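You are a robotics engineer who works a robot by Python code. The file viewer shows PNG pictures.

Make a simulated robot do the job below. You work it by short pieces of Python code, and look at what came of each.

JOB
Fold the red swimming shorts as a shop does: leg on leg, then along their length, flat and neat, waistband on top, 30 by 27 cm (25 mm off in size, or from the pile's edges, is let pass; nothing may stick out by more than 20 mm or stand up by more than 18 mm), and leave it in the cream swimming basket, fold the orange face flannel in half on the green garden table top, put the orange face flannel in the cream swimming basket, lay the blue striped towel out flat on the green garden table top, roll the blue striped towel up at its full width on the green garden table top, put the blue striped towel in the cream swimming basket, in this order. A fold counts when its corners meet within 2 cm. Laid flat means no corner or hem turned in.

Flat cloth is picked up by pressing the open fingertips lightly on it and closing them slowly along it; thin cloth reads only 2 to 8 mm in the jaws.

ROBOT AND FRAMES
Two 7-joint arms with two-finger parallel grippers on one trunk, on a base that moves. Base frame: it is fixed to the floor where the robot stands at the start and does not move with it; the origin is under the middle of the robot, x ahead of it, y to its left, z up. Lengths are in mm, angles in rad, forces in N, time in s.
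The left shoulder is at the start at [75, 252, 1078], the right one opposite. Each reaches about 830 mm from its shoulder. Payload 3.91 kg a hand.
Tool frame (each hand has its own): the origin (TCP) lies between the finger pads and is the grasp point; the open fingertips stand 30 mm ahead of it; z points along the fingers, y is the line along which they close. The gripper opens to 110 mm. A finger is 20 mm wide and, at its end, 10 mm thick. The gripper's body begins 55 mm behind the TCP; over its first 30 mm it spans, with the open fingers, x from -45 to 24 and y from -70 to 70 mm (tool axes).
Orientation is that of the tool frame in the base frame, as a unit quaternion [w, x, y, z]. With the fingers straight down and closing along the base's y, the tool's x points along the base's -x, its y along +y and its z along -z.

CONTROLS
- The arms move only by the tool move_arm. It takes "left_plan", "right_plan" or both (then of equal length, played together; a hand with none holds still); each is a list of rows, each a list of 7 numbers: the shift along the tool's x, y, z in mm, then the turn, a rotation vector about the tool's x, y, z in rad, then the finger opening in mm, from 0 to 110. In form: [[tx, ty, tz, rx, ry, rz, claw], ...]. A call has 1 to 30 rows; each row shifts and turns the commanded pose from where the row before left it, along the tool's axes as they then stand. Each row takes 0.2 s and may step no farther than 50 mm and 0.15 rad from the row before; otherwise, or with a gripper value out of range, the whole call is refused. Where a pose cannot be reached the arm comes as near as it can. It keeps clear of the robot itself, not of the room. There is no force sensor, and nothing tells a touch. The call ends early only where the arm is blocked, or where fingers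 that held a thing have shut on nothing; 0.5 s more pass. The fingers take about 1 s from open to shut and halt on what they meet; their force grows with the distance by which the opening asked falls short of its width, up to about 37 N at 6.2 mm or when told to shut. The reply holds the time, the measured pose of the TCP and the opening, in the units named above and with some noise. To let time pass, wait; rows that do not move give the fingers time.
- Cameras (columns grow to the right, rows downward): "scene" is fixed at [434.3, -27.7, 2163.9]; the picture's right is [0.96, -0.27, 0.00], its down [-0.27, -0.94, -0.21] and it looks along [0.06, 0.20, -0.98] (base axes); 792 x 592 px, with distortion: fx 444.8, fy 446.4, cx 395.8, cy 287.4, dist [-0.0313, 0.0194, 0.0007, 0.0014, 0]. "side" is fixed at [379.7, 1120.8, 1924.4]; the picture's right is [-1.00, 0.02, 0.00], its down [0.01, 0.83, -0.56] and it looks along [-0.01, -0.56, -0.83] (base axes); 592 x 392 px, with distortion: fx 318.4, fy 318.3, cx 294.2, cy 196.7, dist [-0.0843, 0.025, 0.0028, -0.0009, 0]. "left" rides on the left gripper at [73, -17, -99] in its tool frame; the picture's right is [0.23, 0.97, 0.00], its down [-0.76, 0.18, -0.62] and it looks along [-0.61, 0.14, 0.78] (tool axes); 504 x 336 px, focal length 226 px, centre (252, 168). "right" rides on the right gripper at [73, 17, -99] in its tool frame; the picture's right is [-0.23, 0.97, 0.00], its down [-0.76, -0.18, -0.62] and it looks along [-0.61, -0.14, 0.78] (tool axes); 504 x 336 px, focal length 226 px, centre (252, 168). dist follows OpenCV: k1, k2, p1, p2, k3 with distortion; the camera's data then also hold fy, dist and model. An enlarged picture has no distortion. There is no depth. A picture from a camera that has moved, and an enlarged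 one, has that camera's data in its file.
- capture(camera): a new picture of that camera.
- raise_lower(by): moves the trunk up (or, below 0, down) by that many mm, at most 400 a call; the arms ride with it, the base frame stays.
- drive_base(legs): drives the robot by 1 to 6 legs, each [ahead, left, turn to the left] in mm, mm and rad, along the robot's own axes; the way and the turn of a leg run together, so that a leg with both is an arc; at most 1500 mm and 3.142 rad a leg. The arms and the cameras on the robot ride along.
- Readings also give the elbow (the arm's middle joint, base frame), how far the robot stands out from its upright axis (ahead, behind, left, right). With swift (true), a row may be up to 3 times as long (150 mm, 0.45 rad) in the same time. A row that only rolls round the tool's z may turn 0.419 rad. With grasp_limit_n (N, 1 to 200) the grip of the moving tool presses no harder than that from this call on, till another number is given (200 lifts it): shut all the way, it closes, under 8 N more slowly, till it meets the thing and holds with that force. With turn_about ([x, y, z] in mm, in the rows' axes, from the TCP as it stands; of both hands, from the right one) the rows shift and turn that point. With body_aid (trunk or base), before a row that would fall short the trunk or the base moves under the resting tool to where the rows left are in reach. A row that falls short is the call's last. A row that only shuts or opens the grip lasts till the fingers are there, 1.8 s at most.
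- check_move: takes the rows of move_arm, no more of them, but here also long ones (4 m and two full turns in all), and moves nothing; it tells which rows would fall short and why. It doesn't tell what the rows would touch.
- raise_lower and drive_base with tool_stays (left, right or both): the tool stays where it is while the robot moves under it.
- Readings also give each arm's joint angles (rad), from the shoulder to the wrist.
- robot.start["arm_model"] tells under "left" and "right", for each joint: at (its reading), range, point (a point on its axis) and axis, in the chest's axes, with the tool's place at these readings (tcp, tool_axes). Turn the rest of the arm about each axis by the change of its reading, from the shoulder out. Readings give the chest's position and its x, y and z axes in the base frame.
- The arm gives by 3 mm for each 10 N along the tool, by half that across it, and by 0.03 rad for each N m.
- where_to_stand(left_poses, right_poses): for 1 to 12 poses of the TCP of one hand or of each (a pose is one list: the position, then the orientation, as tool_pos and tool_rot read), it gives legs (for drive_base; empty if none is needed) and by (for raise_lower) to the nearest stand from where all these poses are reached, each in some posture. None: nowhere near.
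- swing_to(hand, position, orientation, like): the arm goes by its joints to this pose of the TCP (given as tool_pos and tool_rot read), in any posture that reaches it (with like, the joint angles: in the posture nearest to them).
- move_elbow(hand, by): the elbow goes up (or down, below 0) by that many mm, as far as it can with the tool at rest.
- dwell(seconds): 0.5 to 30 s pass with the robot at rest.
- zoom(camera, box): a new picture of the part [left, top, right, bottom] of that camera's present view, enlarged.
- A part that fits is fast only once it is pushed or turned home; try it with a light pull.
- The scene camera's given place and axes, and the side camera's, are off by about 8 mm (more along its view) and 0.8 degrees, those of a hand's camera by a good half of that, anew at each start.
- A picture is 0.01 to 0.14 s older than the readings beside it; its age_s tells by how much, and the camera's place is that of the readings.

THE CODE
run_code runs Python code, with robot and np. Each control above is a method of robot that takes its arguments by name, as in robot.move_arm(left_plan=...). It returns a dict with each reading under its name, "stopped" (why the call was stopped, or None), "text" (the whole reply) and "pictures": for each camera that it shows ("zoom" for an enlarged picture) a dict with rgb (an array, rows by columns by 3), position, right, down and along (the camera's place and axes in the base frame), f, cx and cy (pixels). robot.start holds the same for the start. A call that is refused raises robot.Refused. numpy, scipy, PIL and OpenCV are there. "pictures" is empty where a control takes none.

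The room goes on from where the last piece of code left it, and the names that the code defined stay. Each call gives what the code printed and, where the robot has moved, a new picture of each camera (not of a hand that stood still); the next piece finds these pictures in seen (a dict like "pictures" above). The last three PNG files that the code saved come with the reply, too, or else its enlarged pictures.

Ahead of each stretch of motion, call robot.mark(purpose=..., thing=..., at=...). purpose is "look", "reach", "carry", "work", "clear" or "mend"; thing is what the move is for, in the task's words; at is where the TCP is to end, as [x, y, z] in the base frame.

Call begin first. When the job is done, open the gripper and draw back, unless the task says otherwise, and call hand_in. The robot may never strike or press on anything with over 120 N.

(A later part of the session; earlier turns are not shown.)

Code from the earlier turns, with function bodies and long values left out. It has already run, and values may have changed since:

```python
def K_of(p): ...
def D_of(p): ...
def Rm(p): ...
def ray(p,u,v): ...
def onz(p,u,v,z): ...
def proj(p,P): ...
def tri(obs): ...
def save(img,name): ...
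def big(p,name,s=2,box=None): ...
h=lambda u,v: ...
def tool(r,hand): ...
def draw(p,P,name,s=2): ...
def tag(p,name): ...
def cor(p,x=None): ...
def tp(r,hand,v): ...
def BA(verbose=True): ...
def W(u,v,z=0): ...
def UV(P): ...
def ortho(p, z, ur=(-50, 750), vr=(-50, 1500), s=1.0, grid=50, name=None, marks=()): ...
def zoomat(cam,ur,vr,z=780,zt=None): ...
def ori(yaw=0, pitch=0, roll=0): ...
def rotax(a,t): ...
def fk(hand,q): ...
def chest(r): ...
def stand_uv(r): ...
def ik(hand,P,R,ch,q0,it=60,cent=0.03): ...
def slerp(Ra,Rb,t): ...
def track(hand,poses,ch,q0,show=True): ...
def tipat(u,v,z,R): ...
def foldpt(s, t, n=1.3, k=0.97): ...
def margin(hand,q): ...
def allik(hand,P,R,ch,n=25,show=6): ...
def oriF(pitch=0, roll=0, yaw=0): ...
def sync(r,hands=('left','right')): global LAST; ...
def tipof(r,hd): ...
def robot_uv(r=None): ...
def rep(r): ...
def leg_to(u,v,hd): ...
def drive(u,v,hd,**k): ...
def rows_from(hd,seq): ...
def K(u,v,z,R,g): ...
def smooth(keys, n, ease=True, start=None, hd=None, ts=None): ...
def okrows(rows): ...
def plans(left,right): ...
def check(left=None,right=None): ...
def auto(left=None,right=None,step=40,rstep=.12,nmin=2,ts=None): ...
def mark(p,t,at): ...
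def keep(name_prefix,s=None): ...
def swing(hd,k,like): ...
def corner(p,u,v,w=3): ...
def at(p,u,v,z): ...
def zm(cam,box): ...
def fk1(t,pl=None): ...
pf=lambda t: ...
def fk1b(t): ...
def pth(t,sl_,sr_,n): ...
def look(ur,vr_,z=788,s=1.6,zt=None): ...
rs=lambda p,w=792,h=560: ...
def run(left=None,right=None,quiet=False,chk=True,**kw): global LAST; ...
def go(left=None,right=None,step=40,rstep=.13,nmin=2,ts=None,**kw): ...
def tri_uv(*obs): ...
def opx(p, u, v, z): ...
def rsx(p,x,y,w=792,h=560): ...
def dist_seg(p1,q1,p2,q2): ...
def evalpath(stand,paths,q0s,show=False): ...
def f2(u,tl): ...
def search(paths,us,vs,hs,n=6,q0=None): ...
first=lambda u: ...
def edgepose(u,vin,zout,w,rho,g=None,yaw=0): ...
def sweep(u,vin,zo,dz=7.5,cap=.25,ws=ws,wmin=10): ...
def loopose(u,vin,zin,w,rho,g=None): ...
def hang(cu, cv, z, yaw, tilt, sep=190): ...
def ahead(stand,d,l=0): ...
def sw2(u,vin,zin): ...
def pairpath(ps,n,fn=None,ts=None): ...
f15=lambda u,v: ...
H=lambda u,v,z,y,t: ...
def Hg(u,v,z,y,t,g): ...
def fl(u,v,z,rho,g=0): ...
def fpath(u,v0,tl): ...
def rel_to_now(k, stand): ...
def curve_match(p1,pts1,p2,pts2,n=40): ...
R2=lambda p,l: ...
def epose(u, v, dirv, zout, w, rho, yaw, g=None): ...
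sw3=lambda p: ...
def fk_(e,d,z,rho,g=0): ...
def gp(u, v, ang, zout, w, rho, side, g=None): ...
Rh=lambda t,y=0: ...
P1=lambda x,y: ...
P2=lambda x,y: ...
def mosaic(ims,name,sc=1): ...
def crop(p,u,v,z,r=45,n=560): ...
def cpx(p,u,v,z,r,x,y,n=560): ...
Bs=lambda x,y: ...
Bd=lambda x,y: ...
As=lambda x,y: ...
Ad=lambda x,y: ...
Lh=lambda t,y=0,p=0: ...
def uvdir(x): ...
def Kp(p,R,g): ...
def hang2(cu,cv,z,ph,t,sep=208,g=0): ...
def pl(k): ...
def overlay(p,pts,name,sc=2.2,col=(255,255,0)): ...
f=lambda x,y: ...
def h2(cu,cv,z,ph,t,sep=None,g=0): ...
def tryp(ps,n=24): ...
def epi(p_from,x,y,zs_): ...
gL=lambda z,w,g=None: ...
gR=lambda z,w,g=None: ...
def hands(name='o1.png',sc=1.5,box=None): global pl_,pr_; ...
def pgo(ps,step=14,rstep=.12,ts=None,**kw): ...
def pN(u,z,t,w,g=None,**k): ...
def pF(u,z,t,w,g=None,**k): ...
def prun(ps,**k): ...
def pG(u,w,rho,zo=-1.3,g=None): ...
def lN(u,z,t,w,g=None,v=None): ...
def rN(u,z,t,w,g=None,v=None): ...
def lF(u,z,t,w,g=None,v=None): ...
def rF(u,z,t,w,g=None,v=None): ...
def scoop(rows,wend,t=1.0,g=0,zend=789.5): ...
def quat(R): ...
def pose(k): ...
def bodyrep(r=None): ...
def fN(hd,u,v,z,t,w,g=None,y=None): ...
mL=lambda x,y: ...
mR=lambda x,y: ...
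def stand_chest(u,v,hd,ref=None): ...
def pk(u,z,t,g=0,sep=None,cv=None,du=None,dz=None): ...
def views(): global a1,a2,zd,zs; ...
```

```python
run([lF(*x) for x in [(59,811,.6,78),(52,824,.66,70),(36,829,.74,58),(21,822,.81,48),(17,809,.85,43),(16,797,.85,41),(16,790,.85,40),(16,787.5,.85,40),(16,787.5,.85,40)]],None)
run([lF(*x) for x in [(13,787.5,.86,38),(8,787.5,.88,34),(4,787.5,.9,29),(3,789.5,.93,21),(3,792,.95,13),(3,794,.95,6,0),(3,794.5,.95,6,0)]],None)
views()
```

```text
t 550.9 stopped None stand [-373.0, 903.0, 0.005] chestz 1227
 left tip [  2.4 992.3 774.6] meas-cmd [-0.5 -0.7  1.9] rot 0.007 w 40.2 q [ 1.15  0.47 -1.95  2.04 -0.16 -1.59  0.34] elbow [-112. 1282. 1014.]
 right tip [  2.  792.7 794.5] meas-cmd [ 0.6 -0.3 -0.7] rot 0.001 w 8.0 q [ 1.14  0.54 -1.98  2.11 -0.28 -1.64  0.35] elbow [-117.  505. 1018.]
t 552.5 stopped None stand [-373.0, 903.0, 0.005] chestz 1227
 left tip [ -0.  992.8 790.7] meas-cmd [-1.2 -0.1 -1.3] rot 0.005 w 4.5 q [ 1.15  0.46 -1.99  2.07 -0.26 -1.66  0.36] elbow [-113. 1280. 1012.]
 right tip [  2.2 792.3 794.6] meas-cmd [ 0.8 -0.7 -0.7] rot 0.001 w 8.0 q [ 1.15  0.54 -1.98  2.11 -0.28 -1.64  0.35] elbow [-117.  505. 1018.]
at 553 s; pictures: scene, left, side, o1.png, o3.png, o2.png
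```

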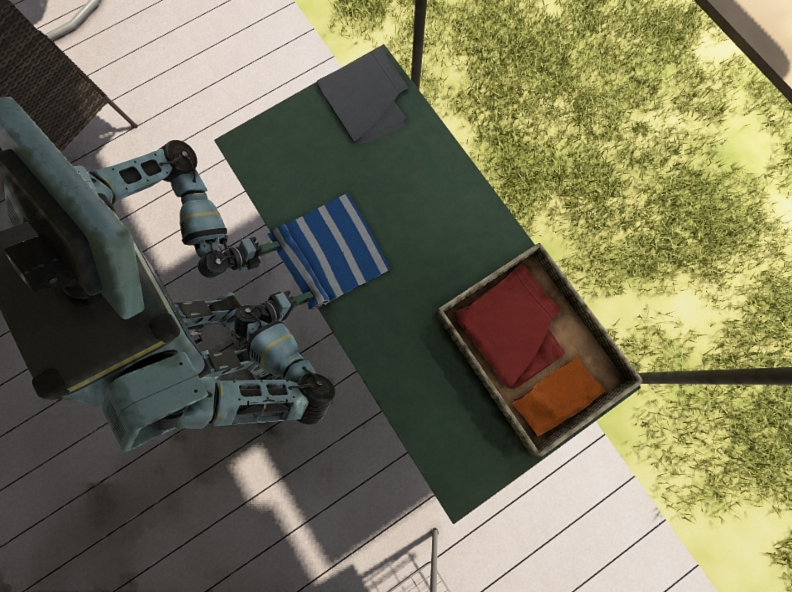

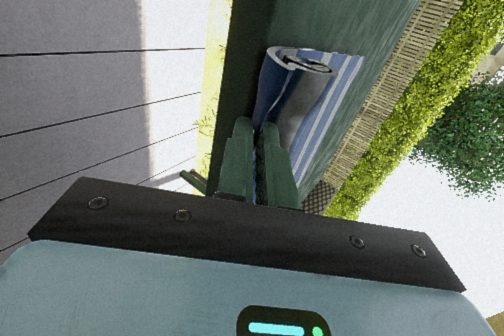

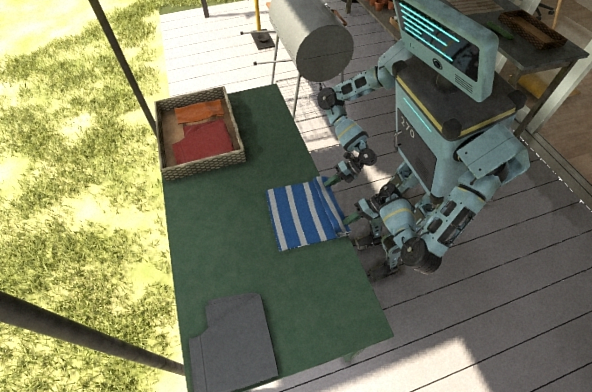

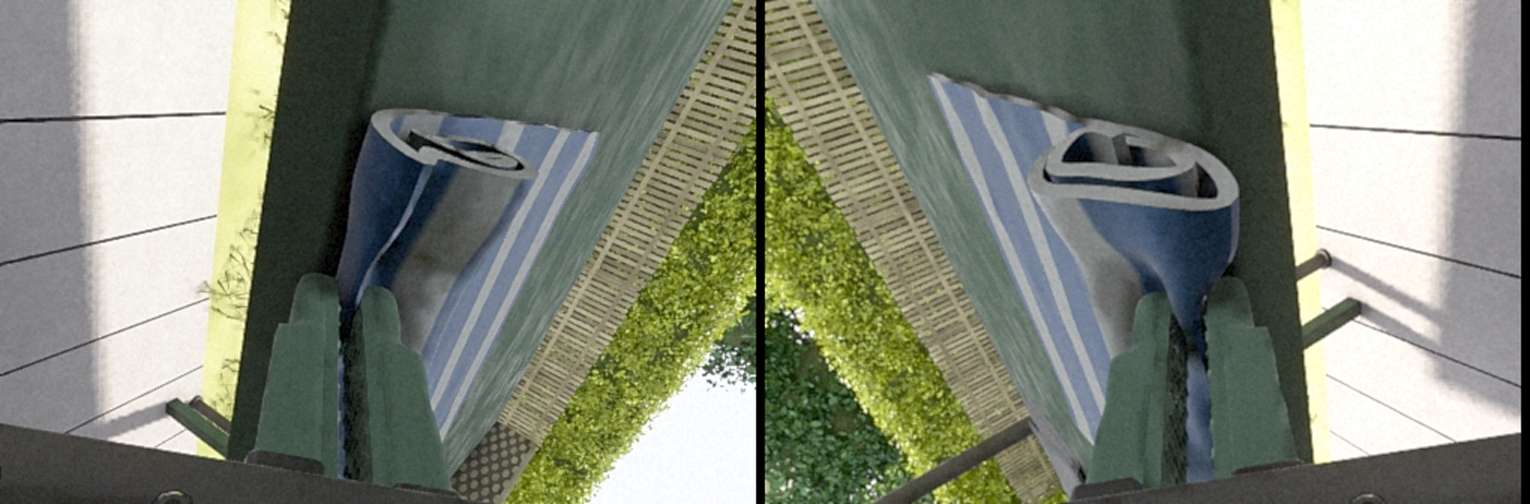

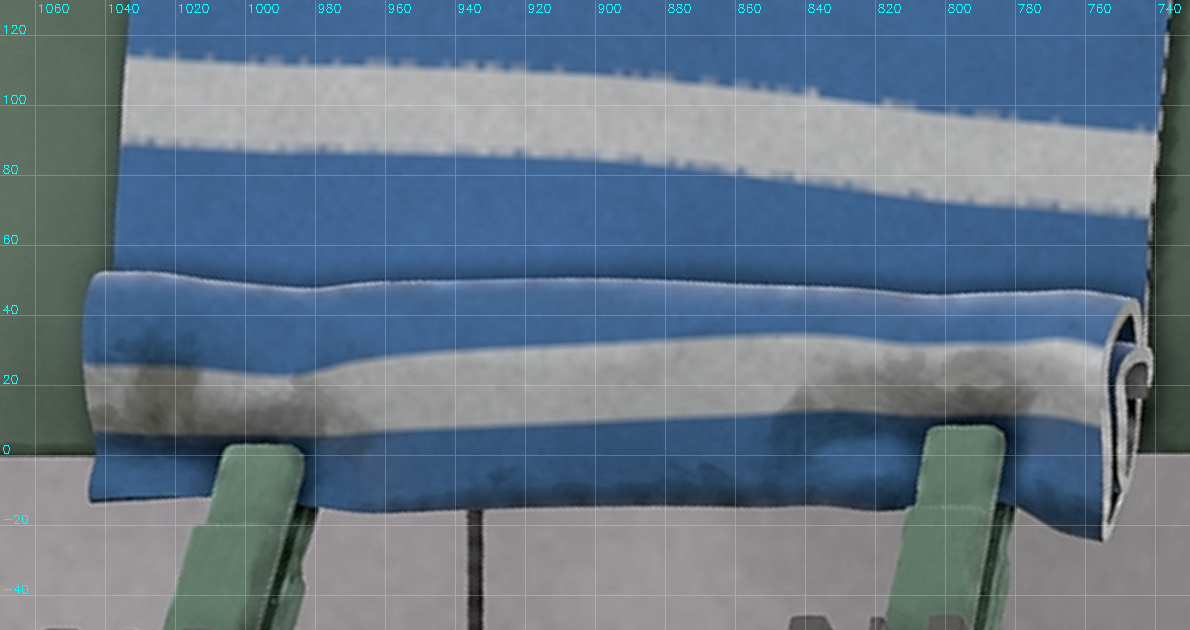

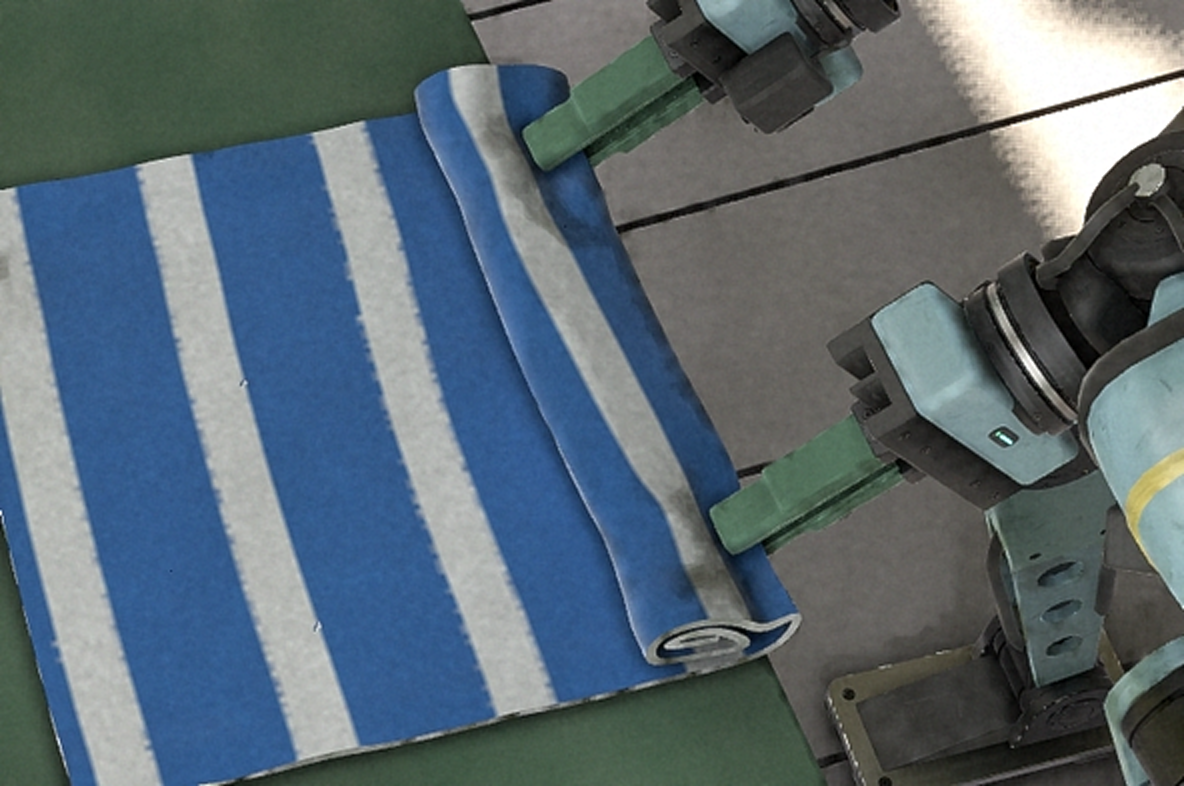

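```python
views()
```

```text
at 553 s; pictures: o1.png, o3.png, o2.png
```

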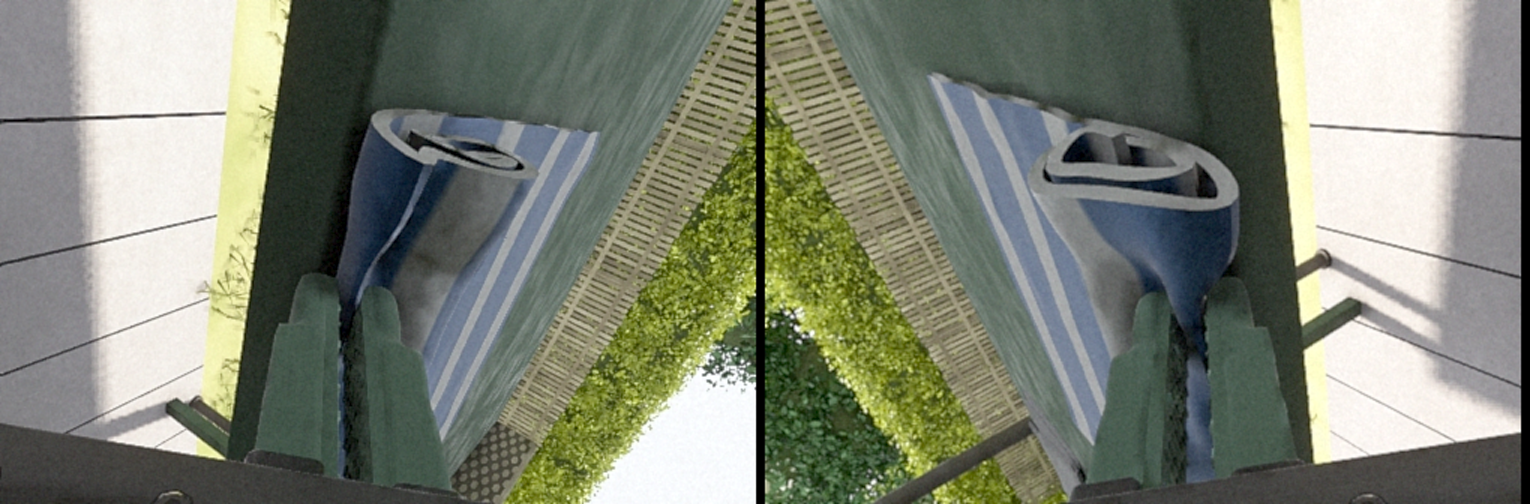

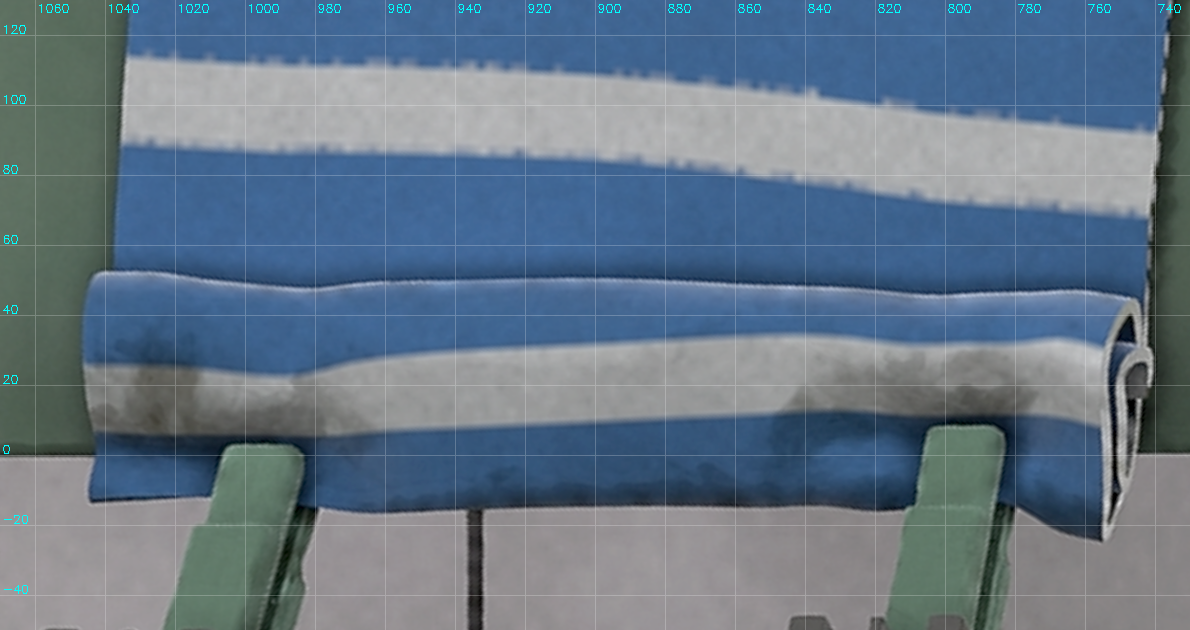

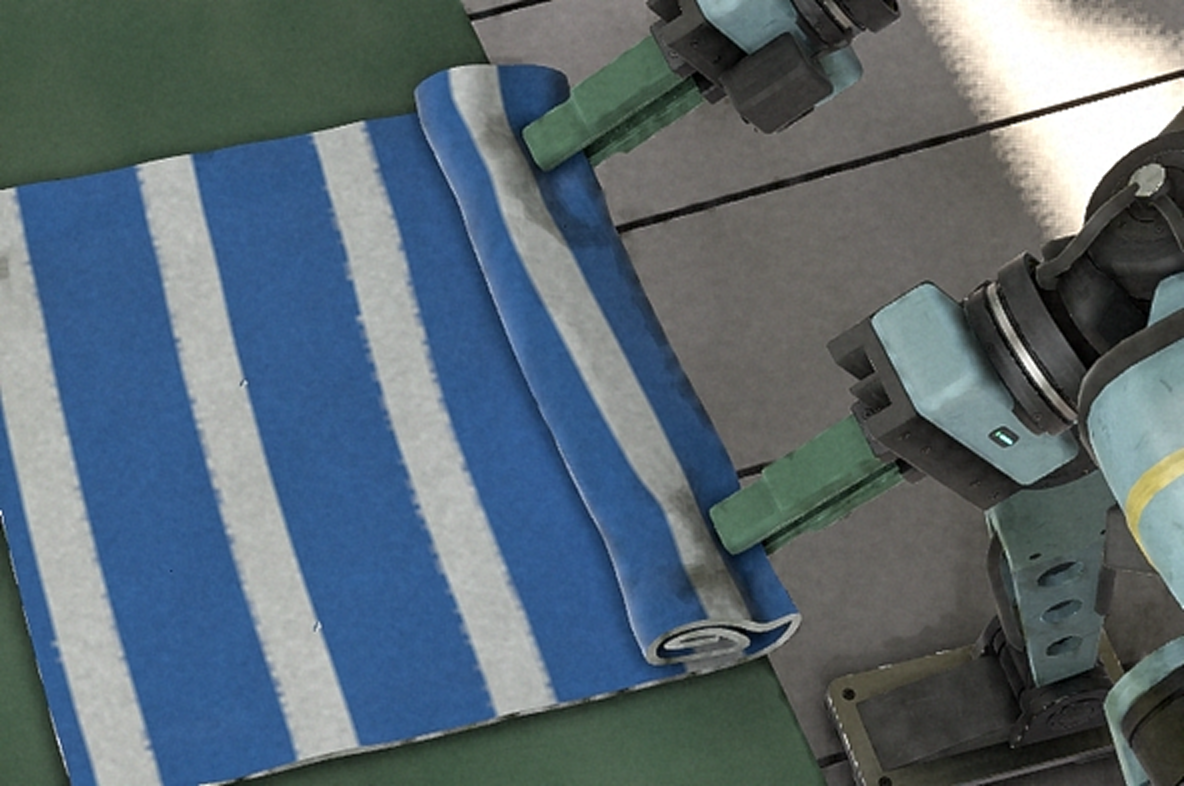

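```python
import linecache
mark('work','blue striped towel',W(83,893,812))
ks=[(-21,801,.83,14),(-12,820,.52,13),(13,835,.15,10),(43,834,-.2,5),(67,823,-.46,1),(83,812,-.58,-3)]
pgo([pk(u_,z_,t_,du=du_) for u_,z_,t_,du_ in ks],step=18,rstep=.14,ts=[.15,.34,.54,.73,.88,1])
views()
```

```text
t 556.6 stopped None stand [-373.0, 903.0, 0.005] chestz 1227
 left tip [ 82.2 992.4 811.5] meas-cmd [-0.8 -0.5 -0.5] rot 0.005 w 4.5 q [ 1.4   0.12 -1.43  0.82  1.55 -1.77 -0.86] elbow [ -39. 1166. 1080.]
 right tip [ 80.3 792.7 813.8] meas-cmd [ 0.3 -0.4 -0.5] rot 0.005 w 7.0 q [ 1.42  0.2  -1.48  0.92  1.61 -1.75 -0.85] elbow [ -36.  614. 1085.]
at 557 s; pictures: scene, right, left, side, o1.png, o3.png, o2.png
```

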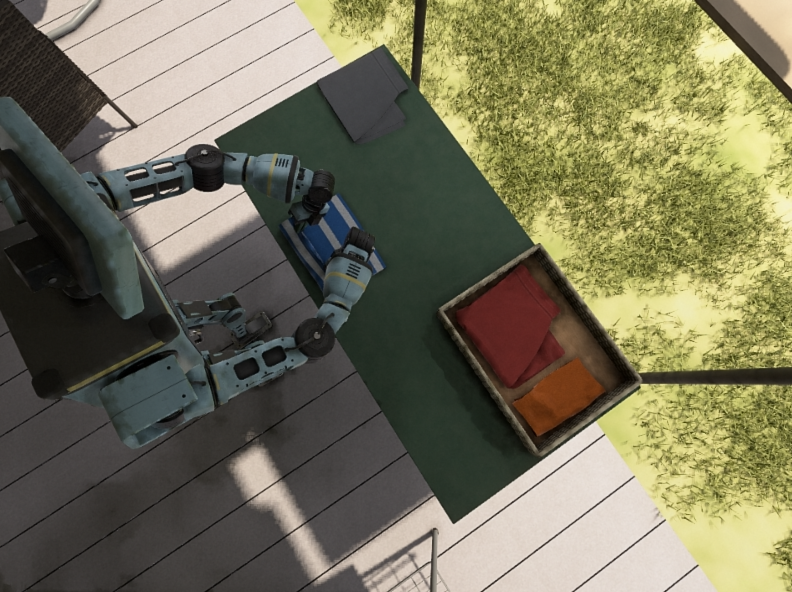

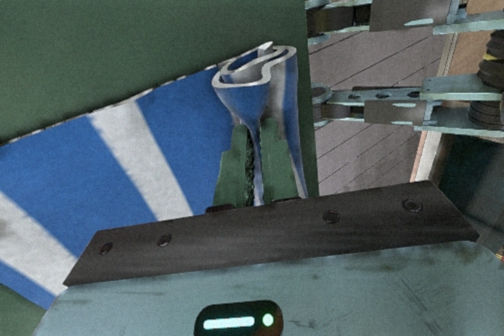

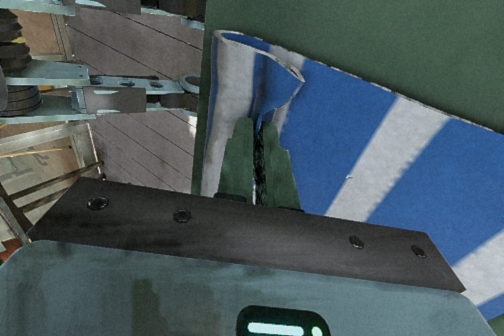

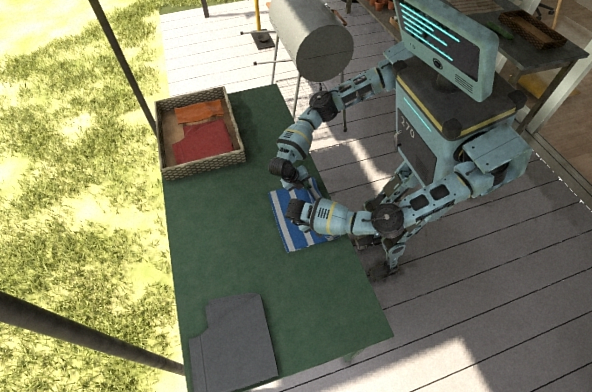

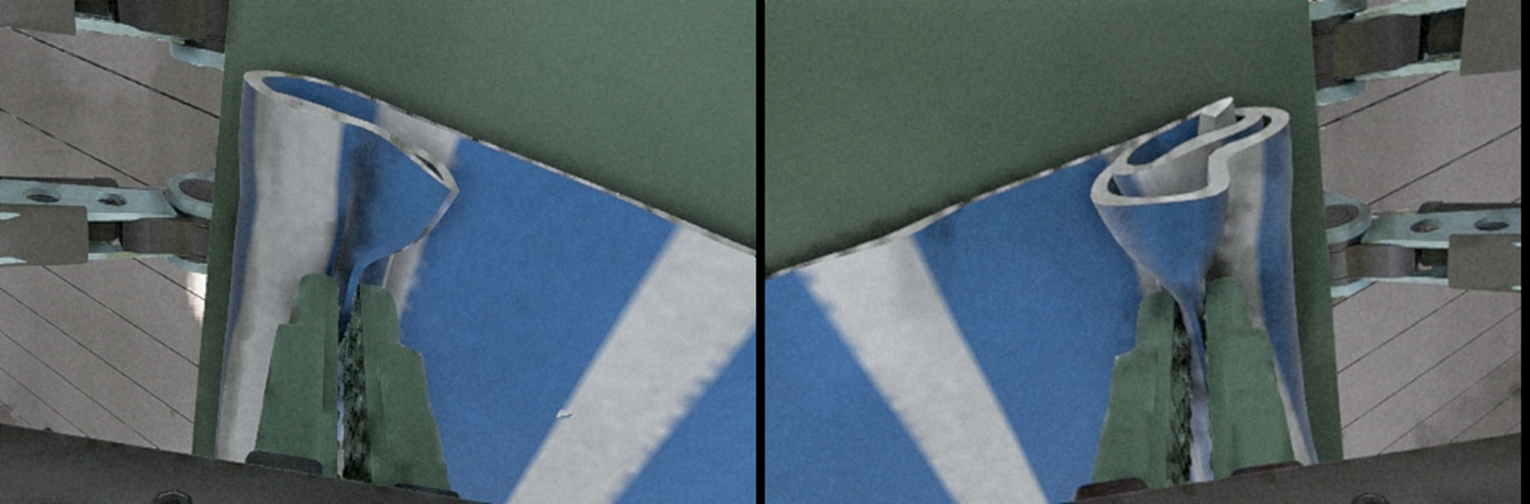

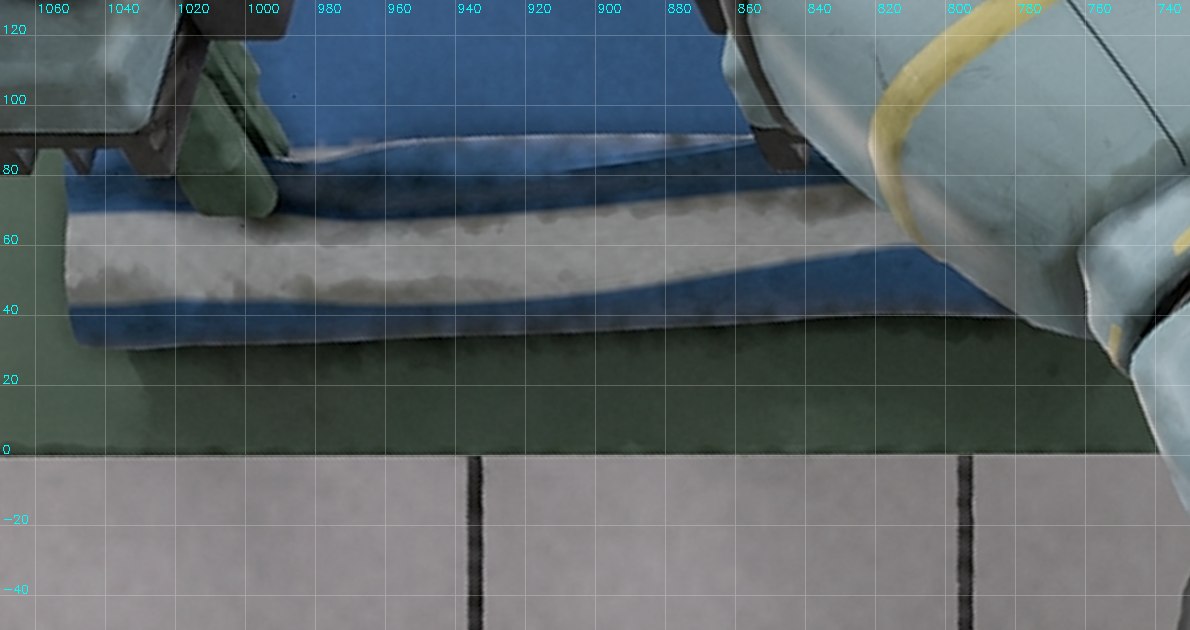

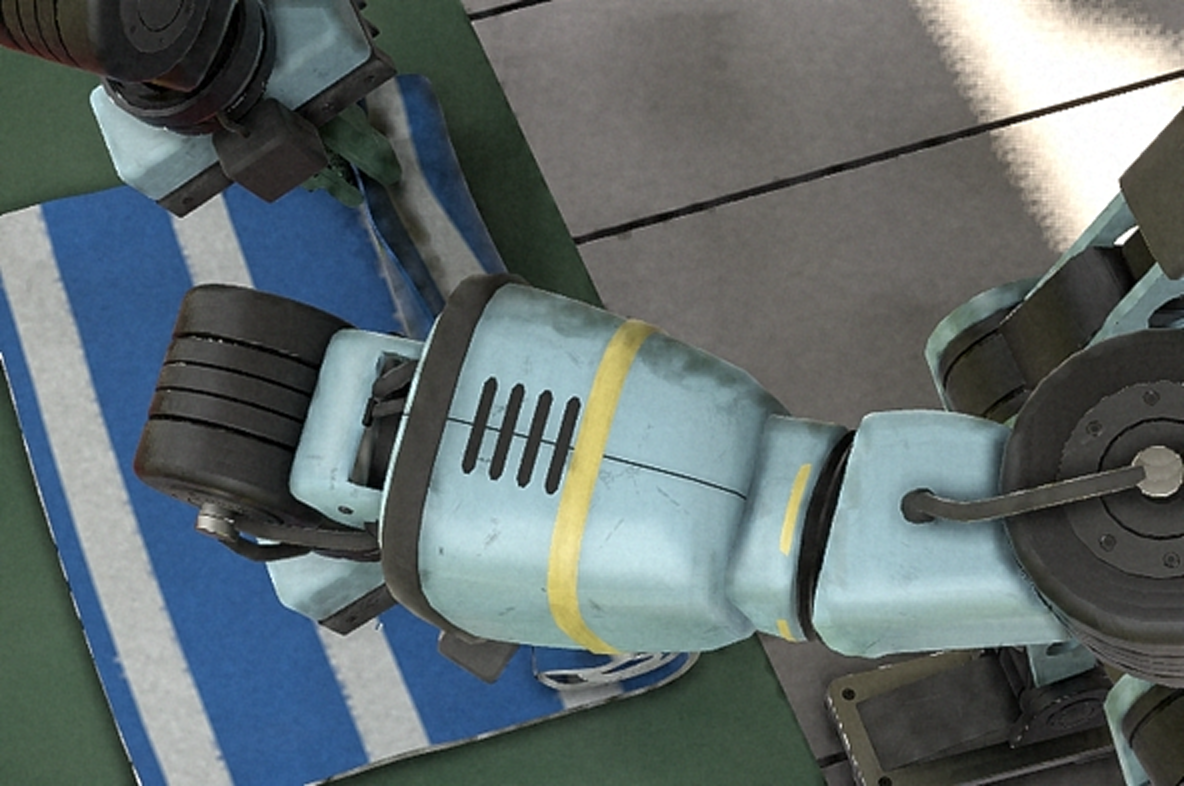

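```python
zs2=zoomat('scene',(-30,300),(700,1090),780,830);ortho(zs2,780,(-10,290),(710,1080),2.5,name='o3.png',grid=20)
zd2=zoomat('side',(-30,300),(700,1090),770,810);ortho(zd2,780,(-10,290),(710,1080),2.5,name='o2.png',grid=20)
```

```text
at 557 s; pictures: o3.png, o2.png
```

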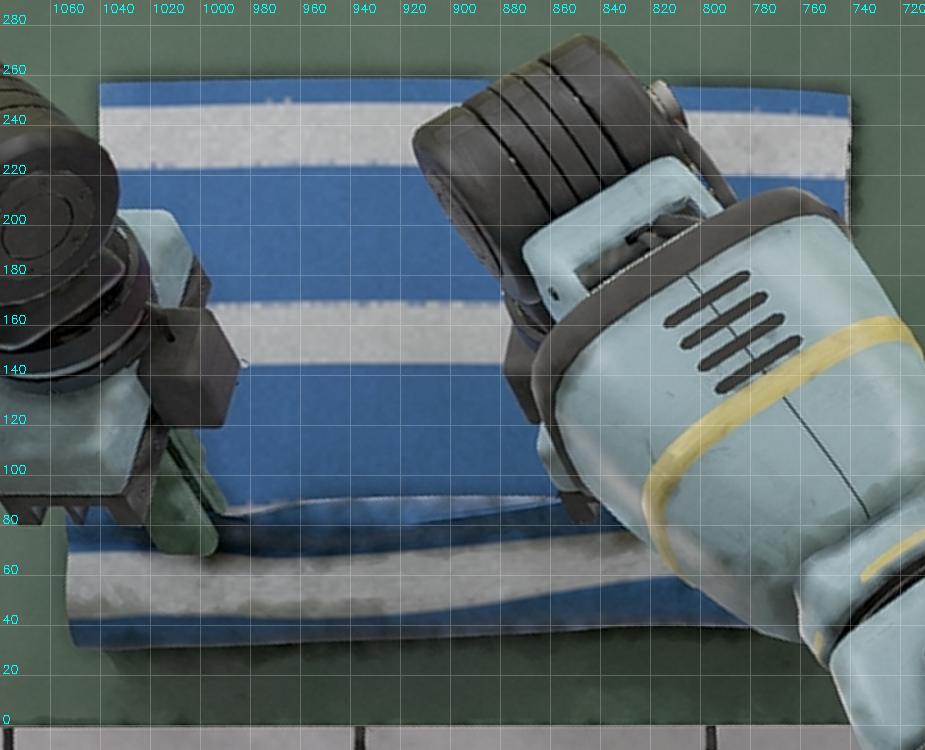

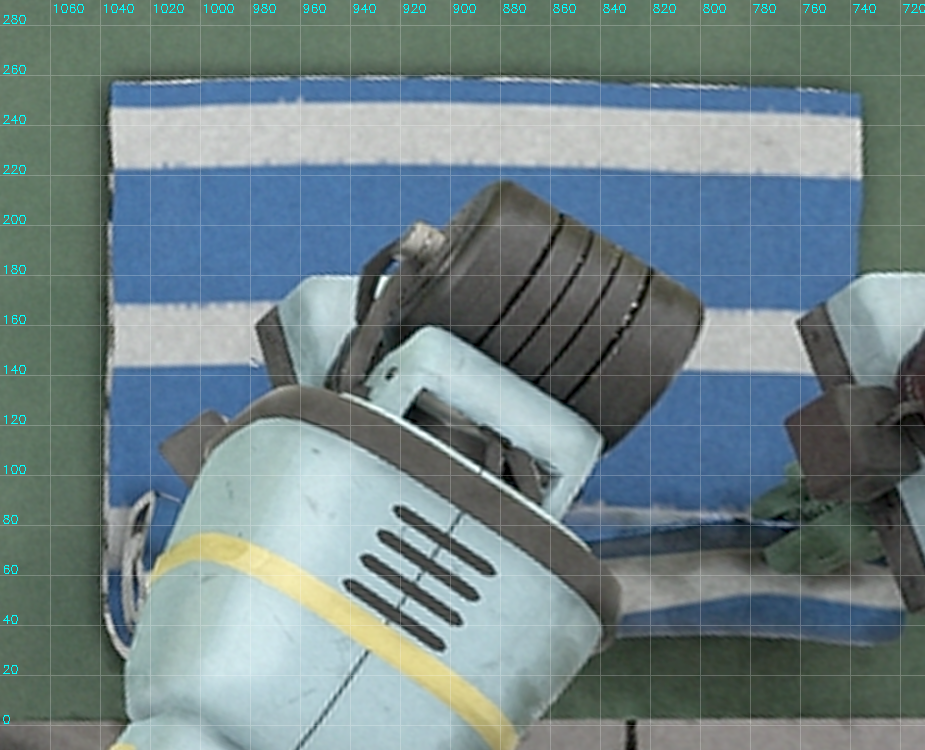

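```python
prun([pk(87,811.5,-.56,du=-9),pk(91,810.5,-.54,du=-14),pk(92,810,-.53,du=-16)],quiet=True)
mark('reach','blue striped towel',W(22,893,815))
seq=[(87,815,-.5,16,-16),(89,822,-.4,23,-16),(89,831,-.28,29,-15),(85,840,-.16,35,-12),(72,847,-.04,41,-8),(53,849,.08,47,-4),(32,848,.2,53,-1),(12,841,.32,59,0),(-2,829,.43,65,0),(-9,815,.52,71,0),(-9,802,.58,76,0)]
prun([pN(*s_[:4],du=s_[4]) for s_ in seq])
views()
```

```text
t 561.0 stopped None stand [-373.0, 903.0, 0.005] chestz 1227
 left tip [ 21.3 992.9 822.2] meas-cmd [-1.4 -0.2 -0.5] rot 0.004 w 75.9 q [ 1.31  0.52 -1.77  2.13  0.35 -1.54  0.17] elbow [ -84. 1295. 1061.]
 right tip [ 24.  793.4 825.1] meas-cmd [ 1.1  0.4 -0.1] rot 0.004 w 75.9 q [ 1.35  0.59 -1.8   2.17  0.35 -1.51  0.18] elbow [ -85.  492. 1073.]
at 561 s; pictures: scene, right, left, side, o1.png, o3.png, o2.png
```

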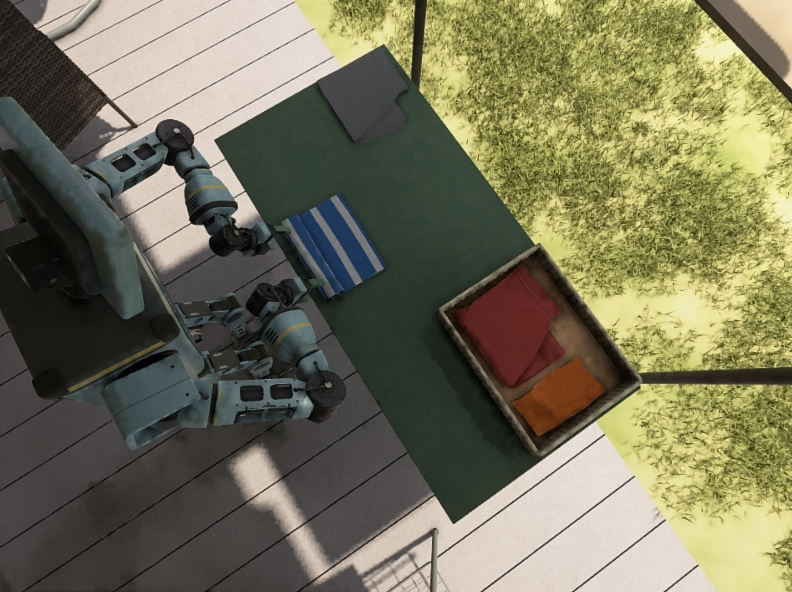

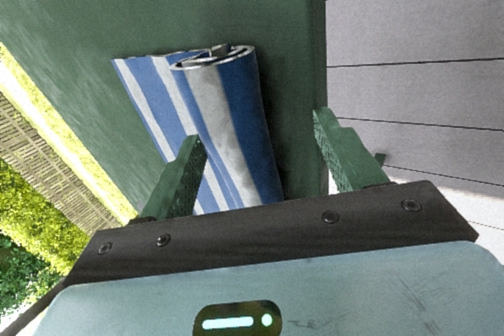

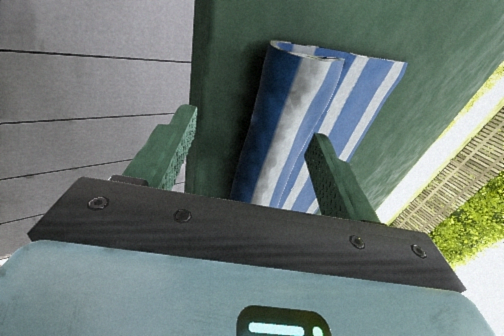

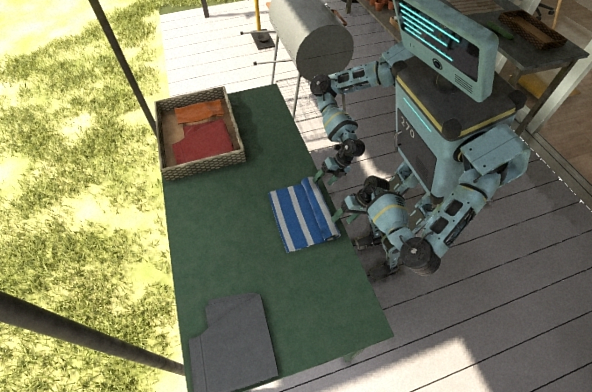

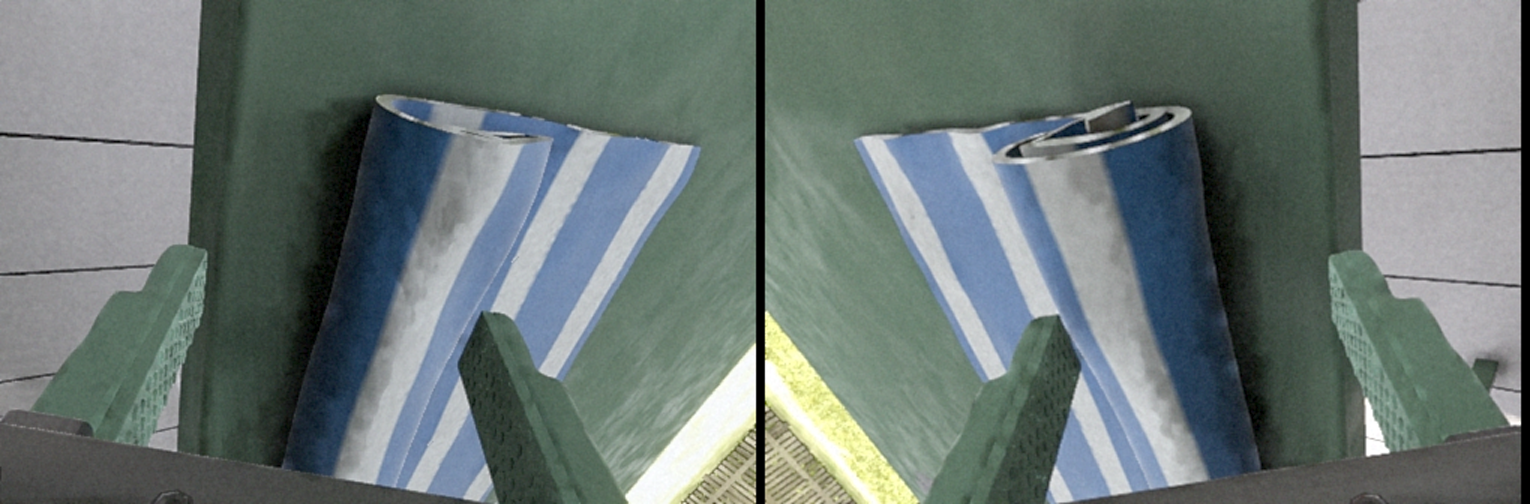

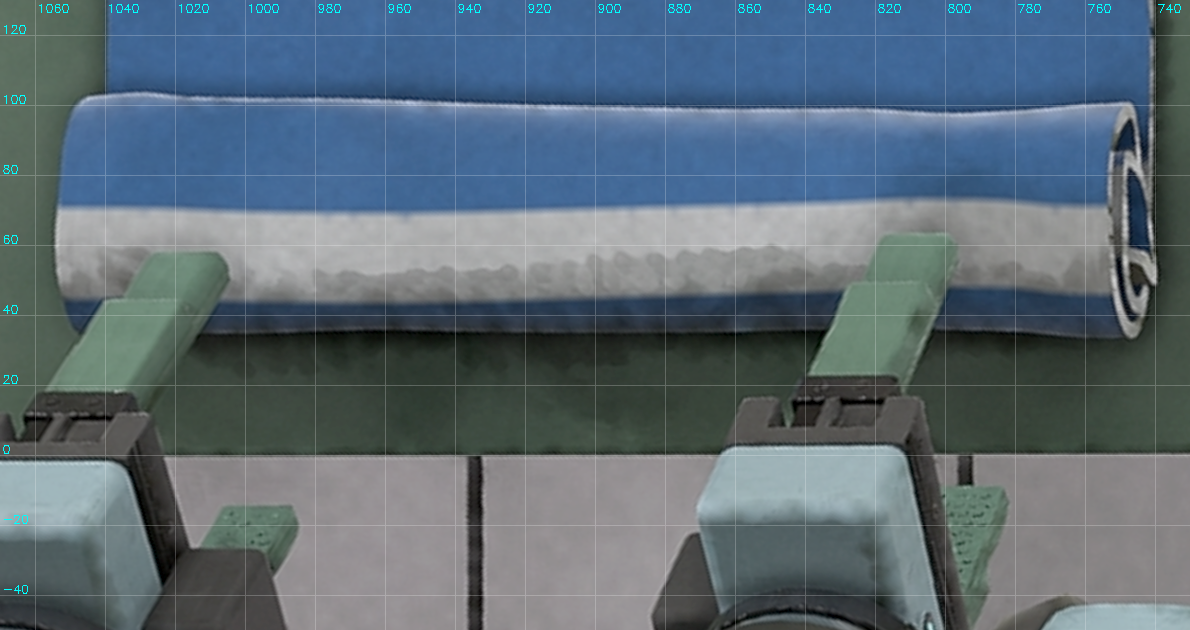

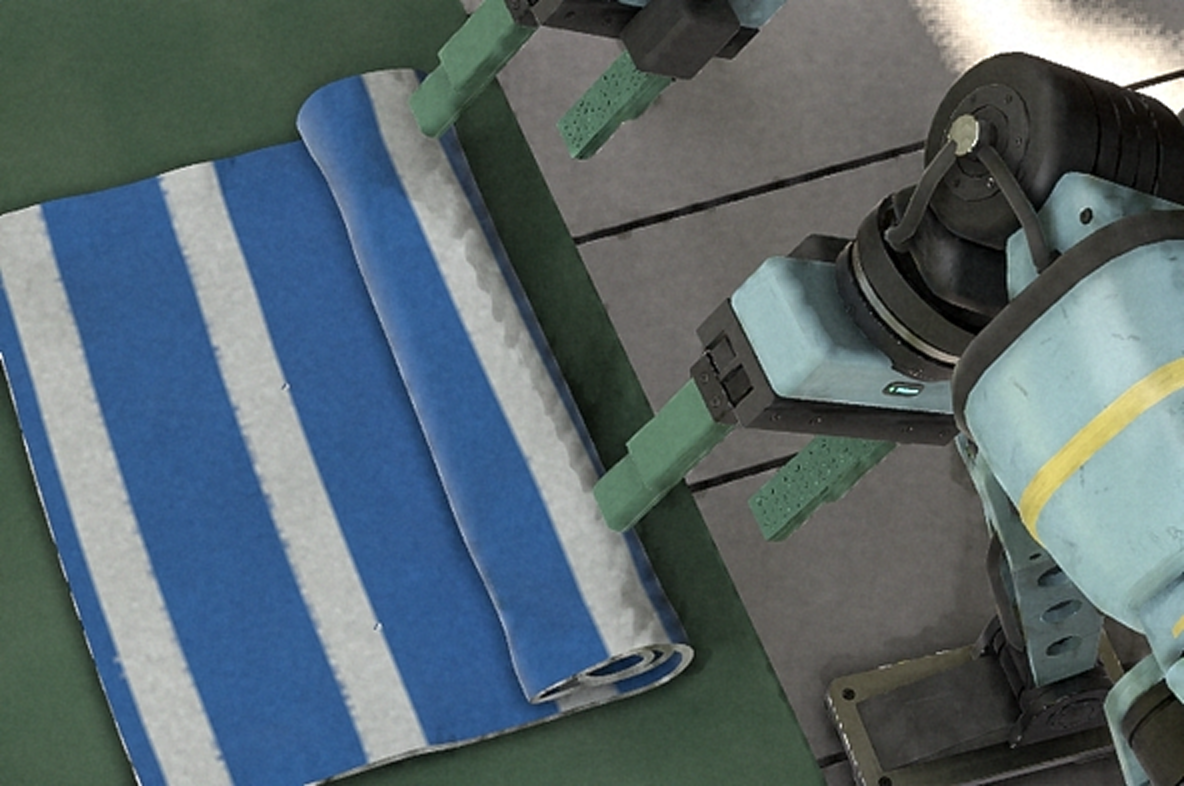

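```python
z1=tag(robot.zoom(camera='left',box=[255,20,365,85])['pictures']['zoom'],'left')
z2=tag(robot.zoom(camera='right',box=[160,25,270,90])['pictures']['zoom'],'right')
z3=zoomat('side',(15,125),(1020,1060),775,815)
z4=zoomat('scene',(15,125),(730,770),775,815)
mosaic([z1['rgb'],z2['rgb']],'o1.png',1.5)
big(z3,'o2.png',1.5);big(z4,'o3.png',1.5)
```

```text
at 561 s; pictures: o1.png, o2.png, o3.png
```

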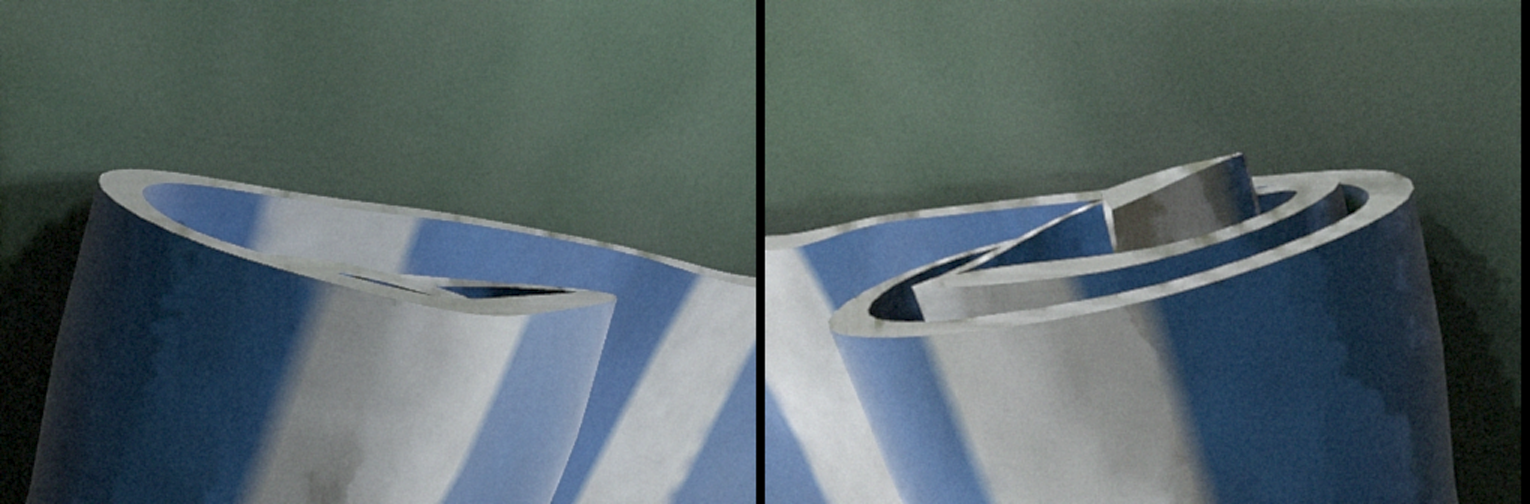

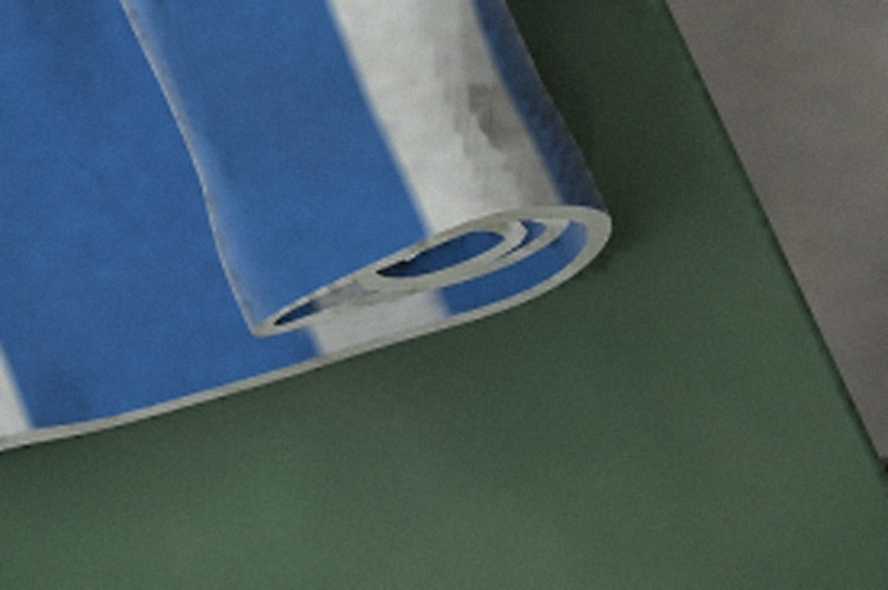

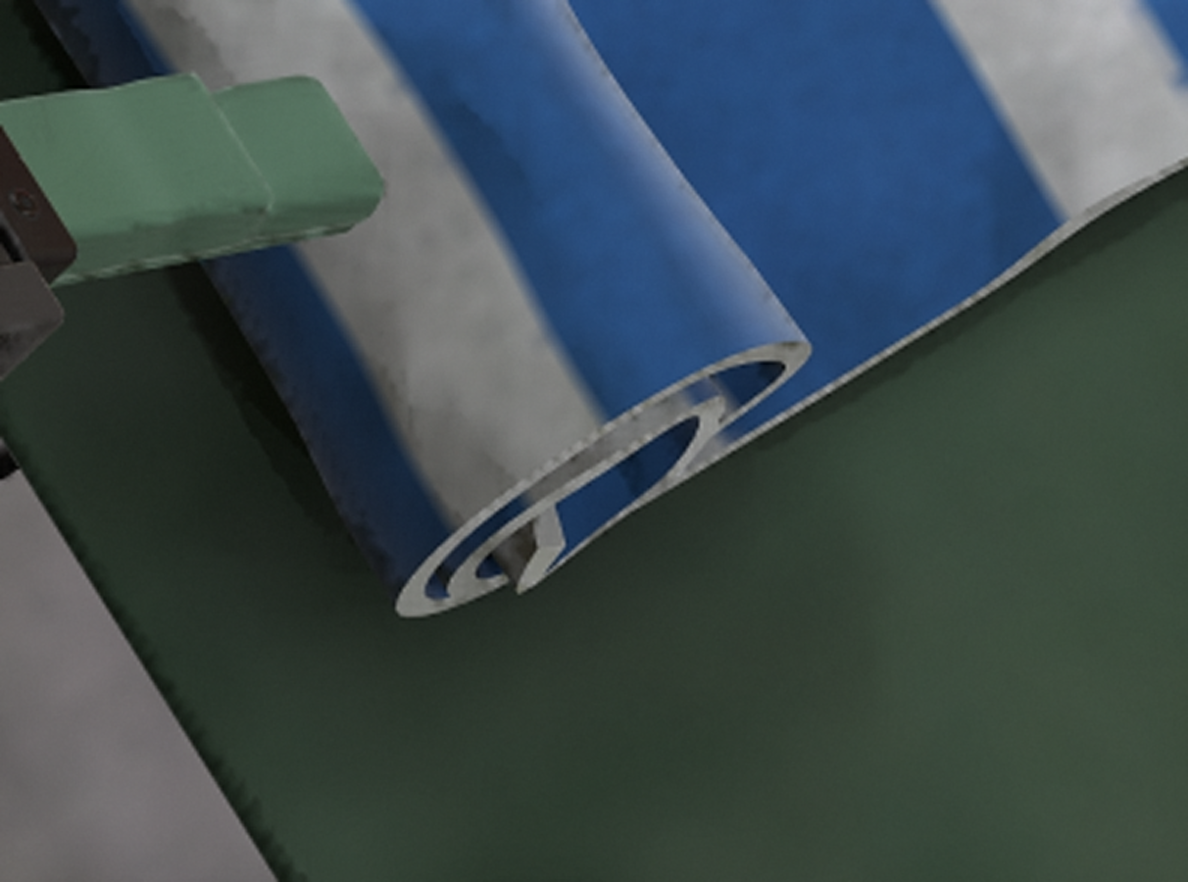

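```python
mark('work','blue striped towel',W(1,893,793))
prun([pF(58,832,.57,78),pF(61,820,.57,81),pF(61.5,809,.57,81),pF(61,801,.57,81),pF(60,796.5,.58,80)])
a1,a2=hands()
```

```text
t 562.5 stopped None stand [-373.0, 903.0, 0.005] chestz 1227
 left tip [ 26.3 992.5 776.4] meas-cmd [-0.6 -0.6  1.6] rot 0.013 w 81.2 q [ 1.26  0.49 -1.83  2.01  0.26 -1.45  0.2 ] elbow [ -92. 1289. 1043.]
 right tip [ 27.4 793.5 778.4] meas-cmd [0.7 0.5 1.3] rot 0.011 w 81.2 q [ 1.27  0.56 -1.84  2.05  0.25 -1.42  0.2 ] elbow [ -94.  498. 1052.]
at 562 s; pictures: scene, right, left, side, o1.png
```

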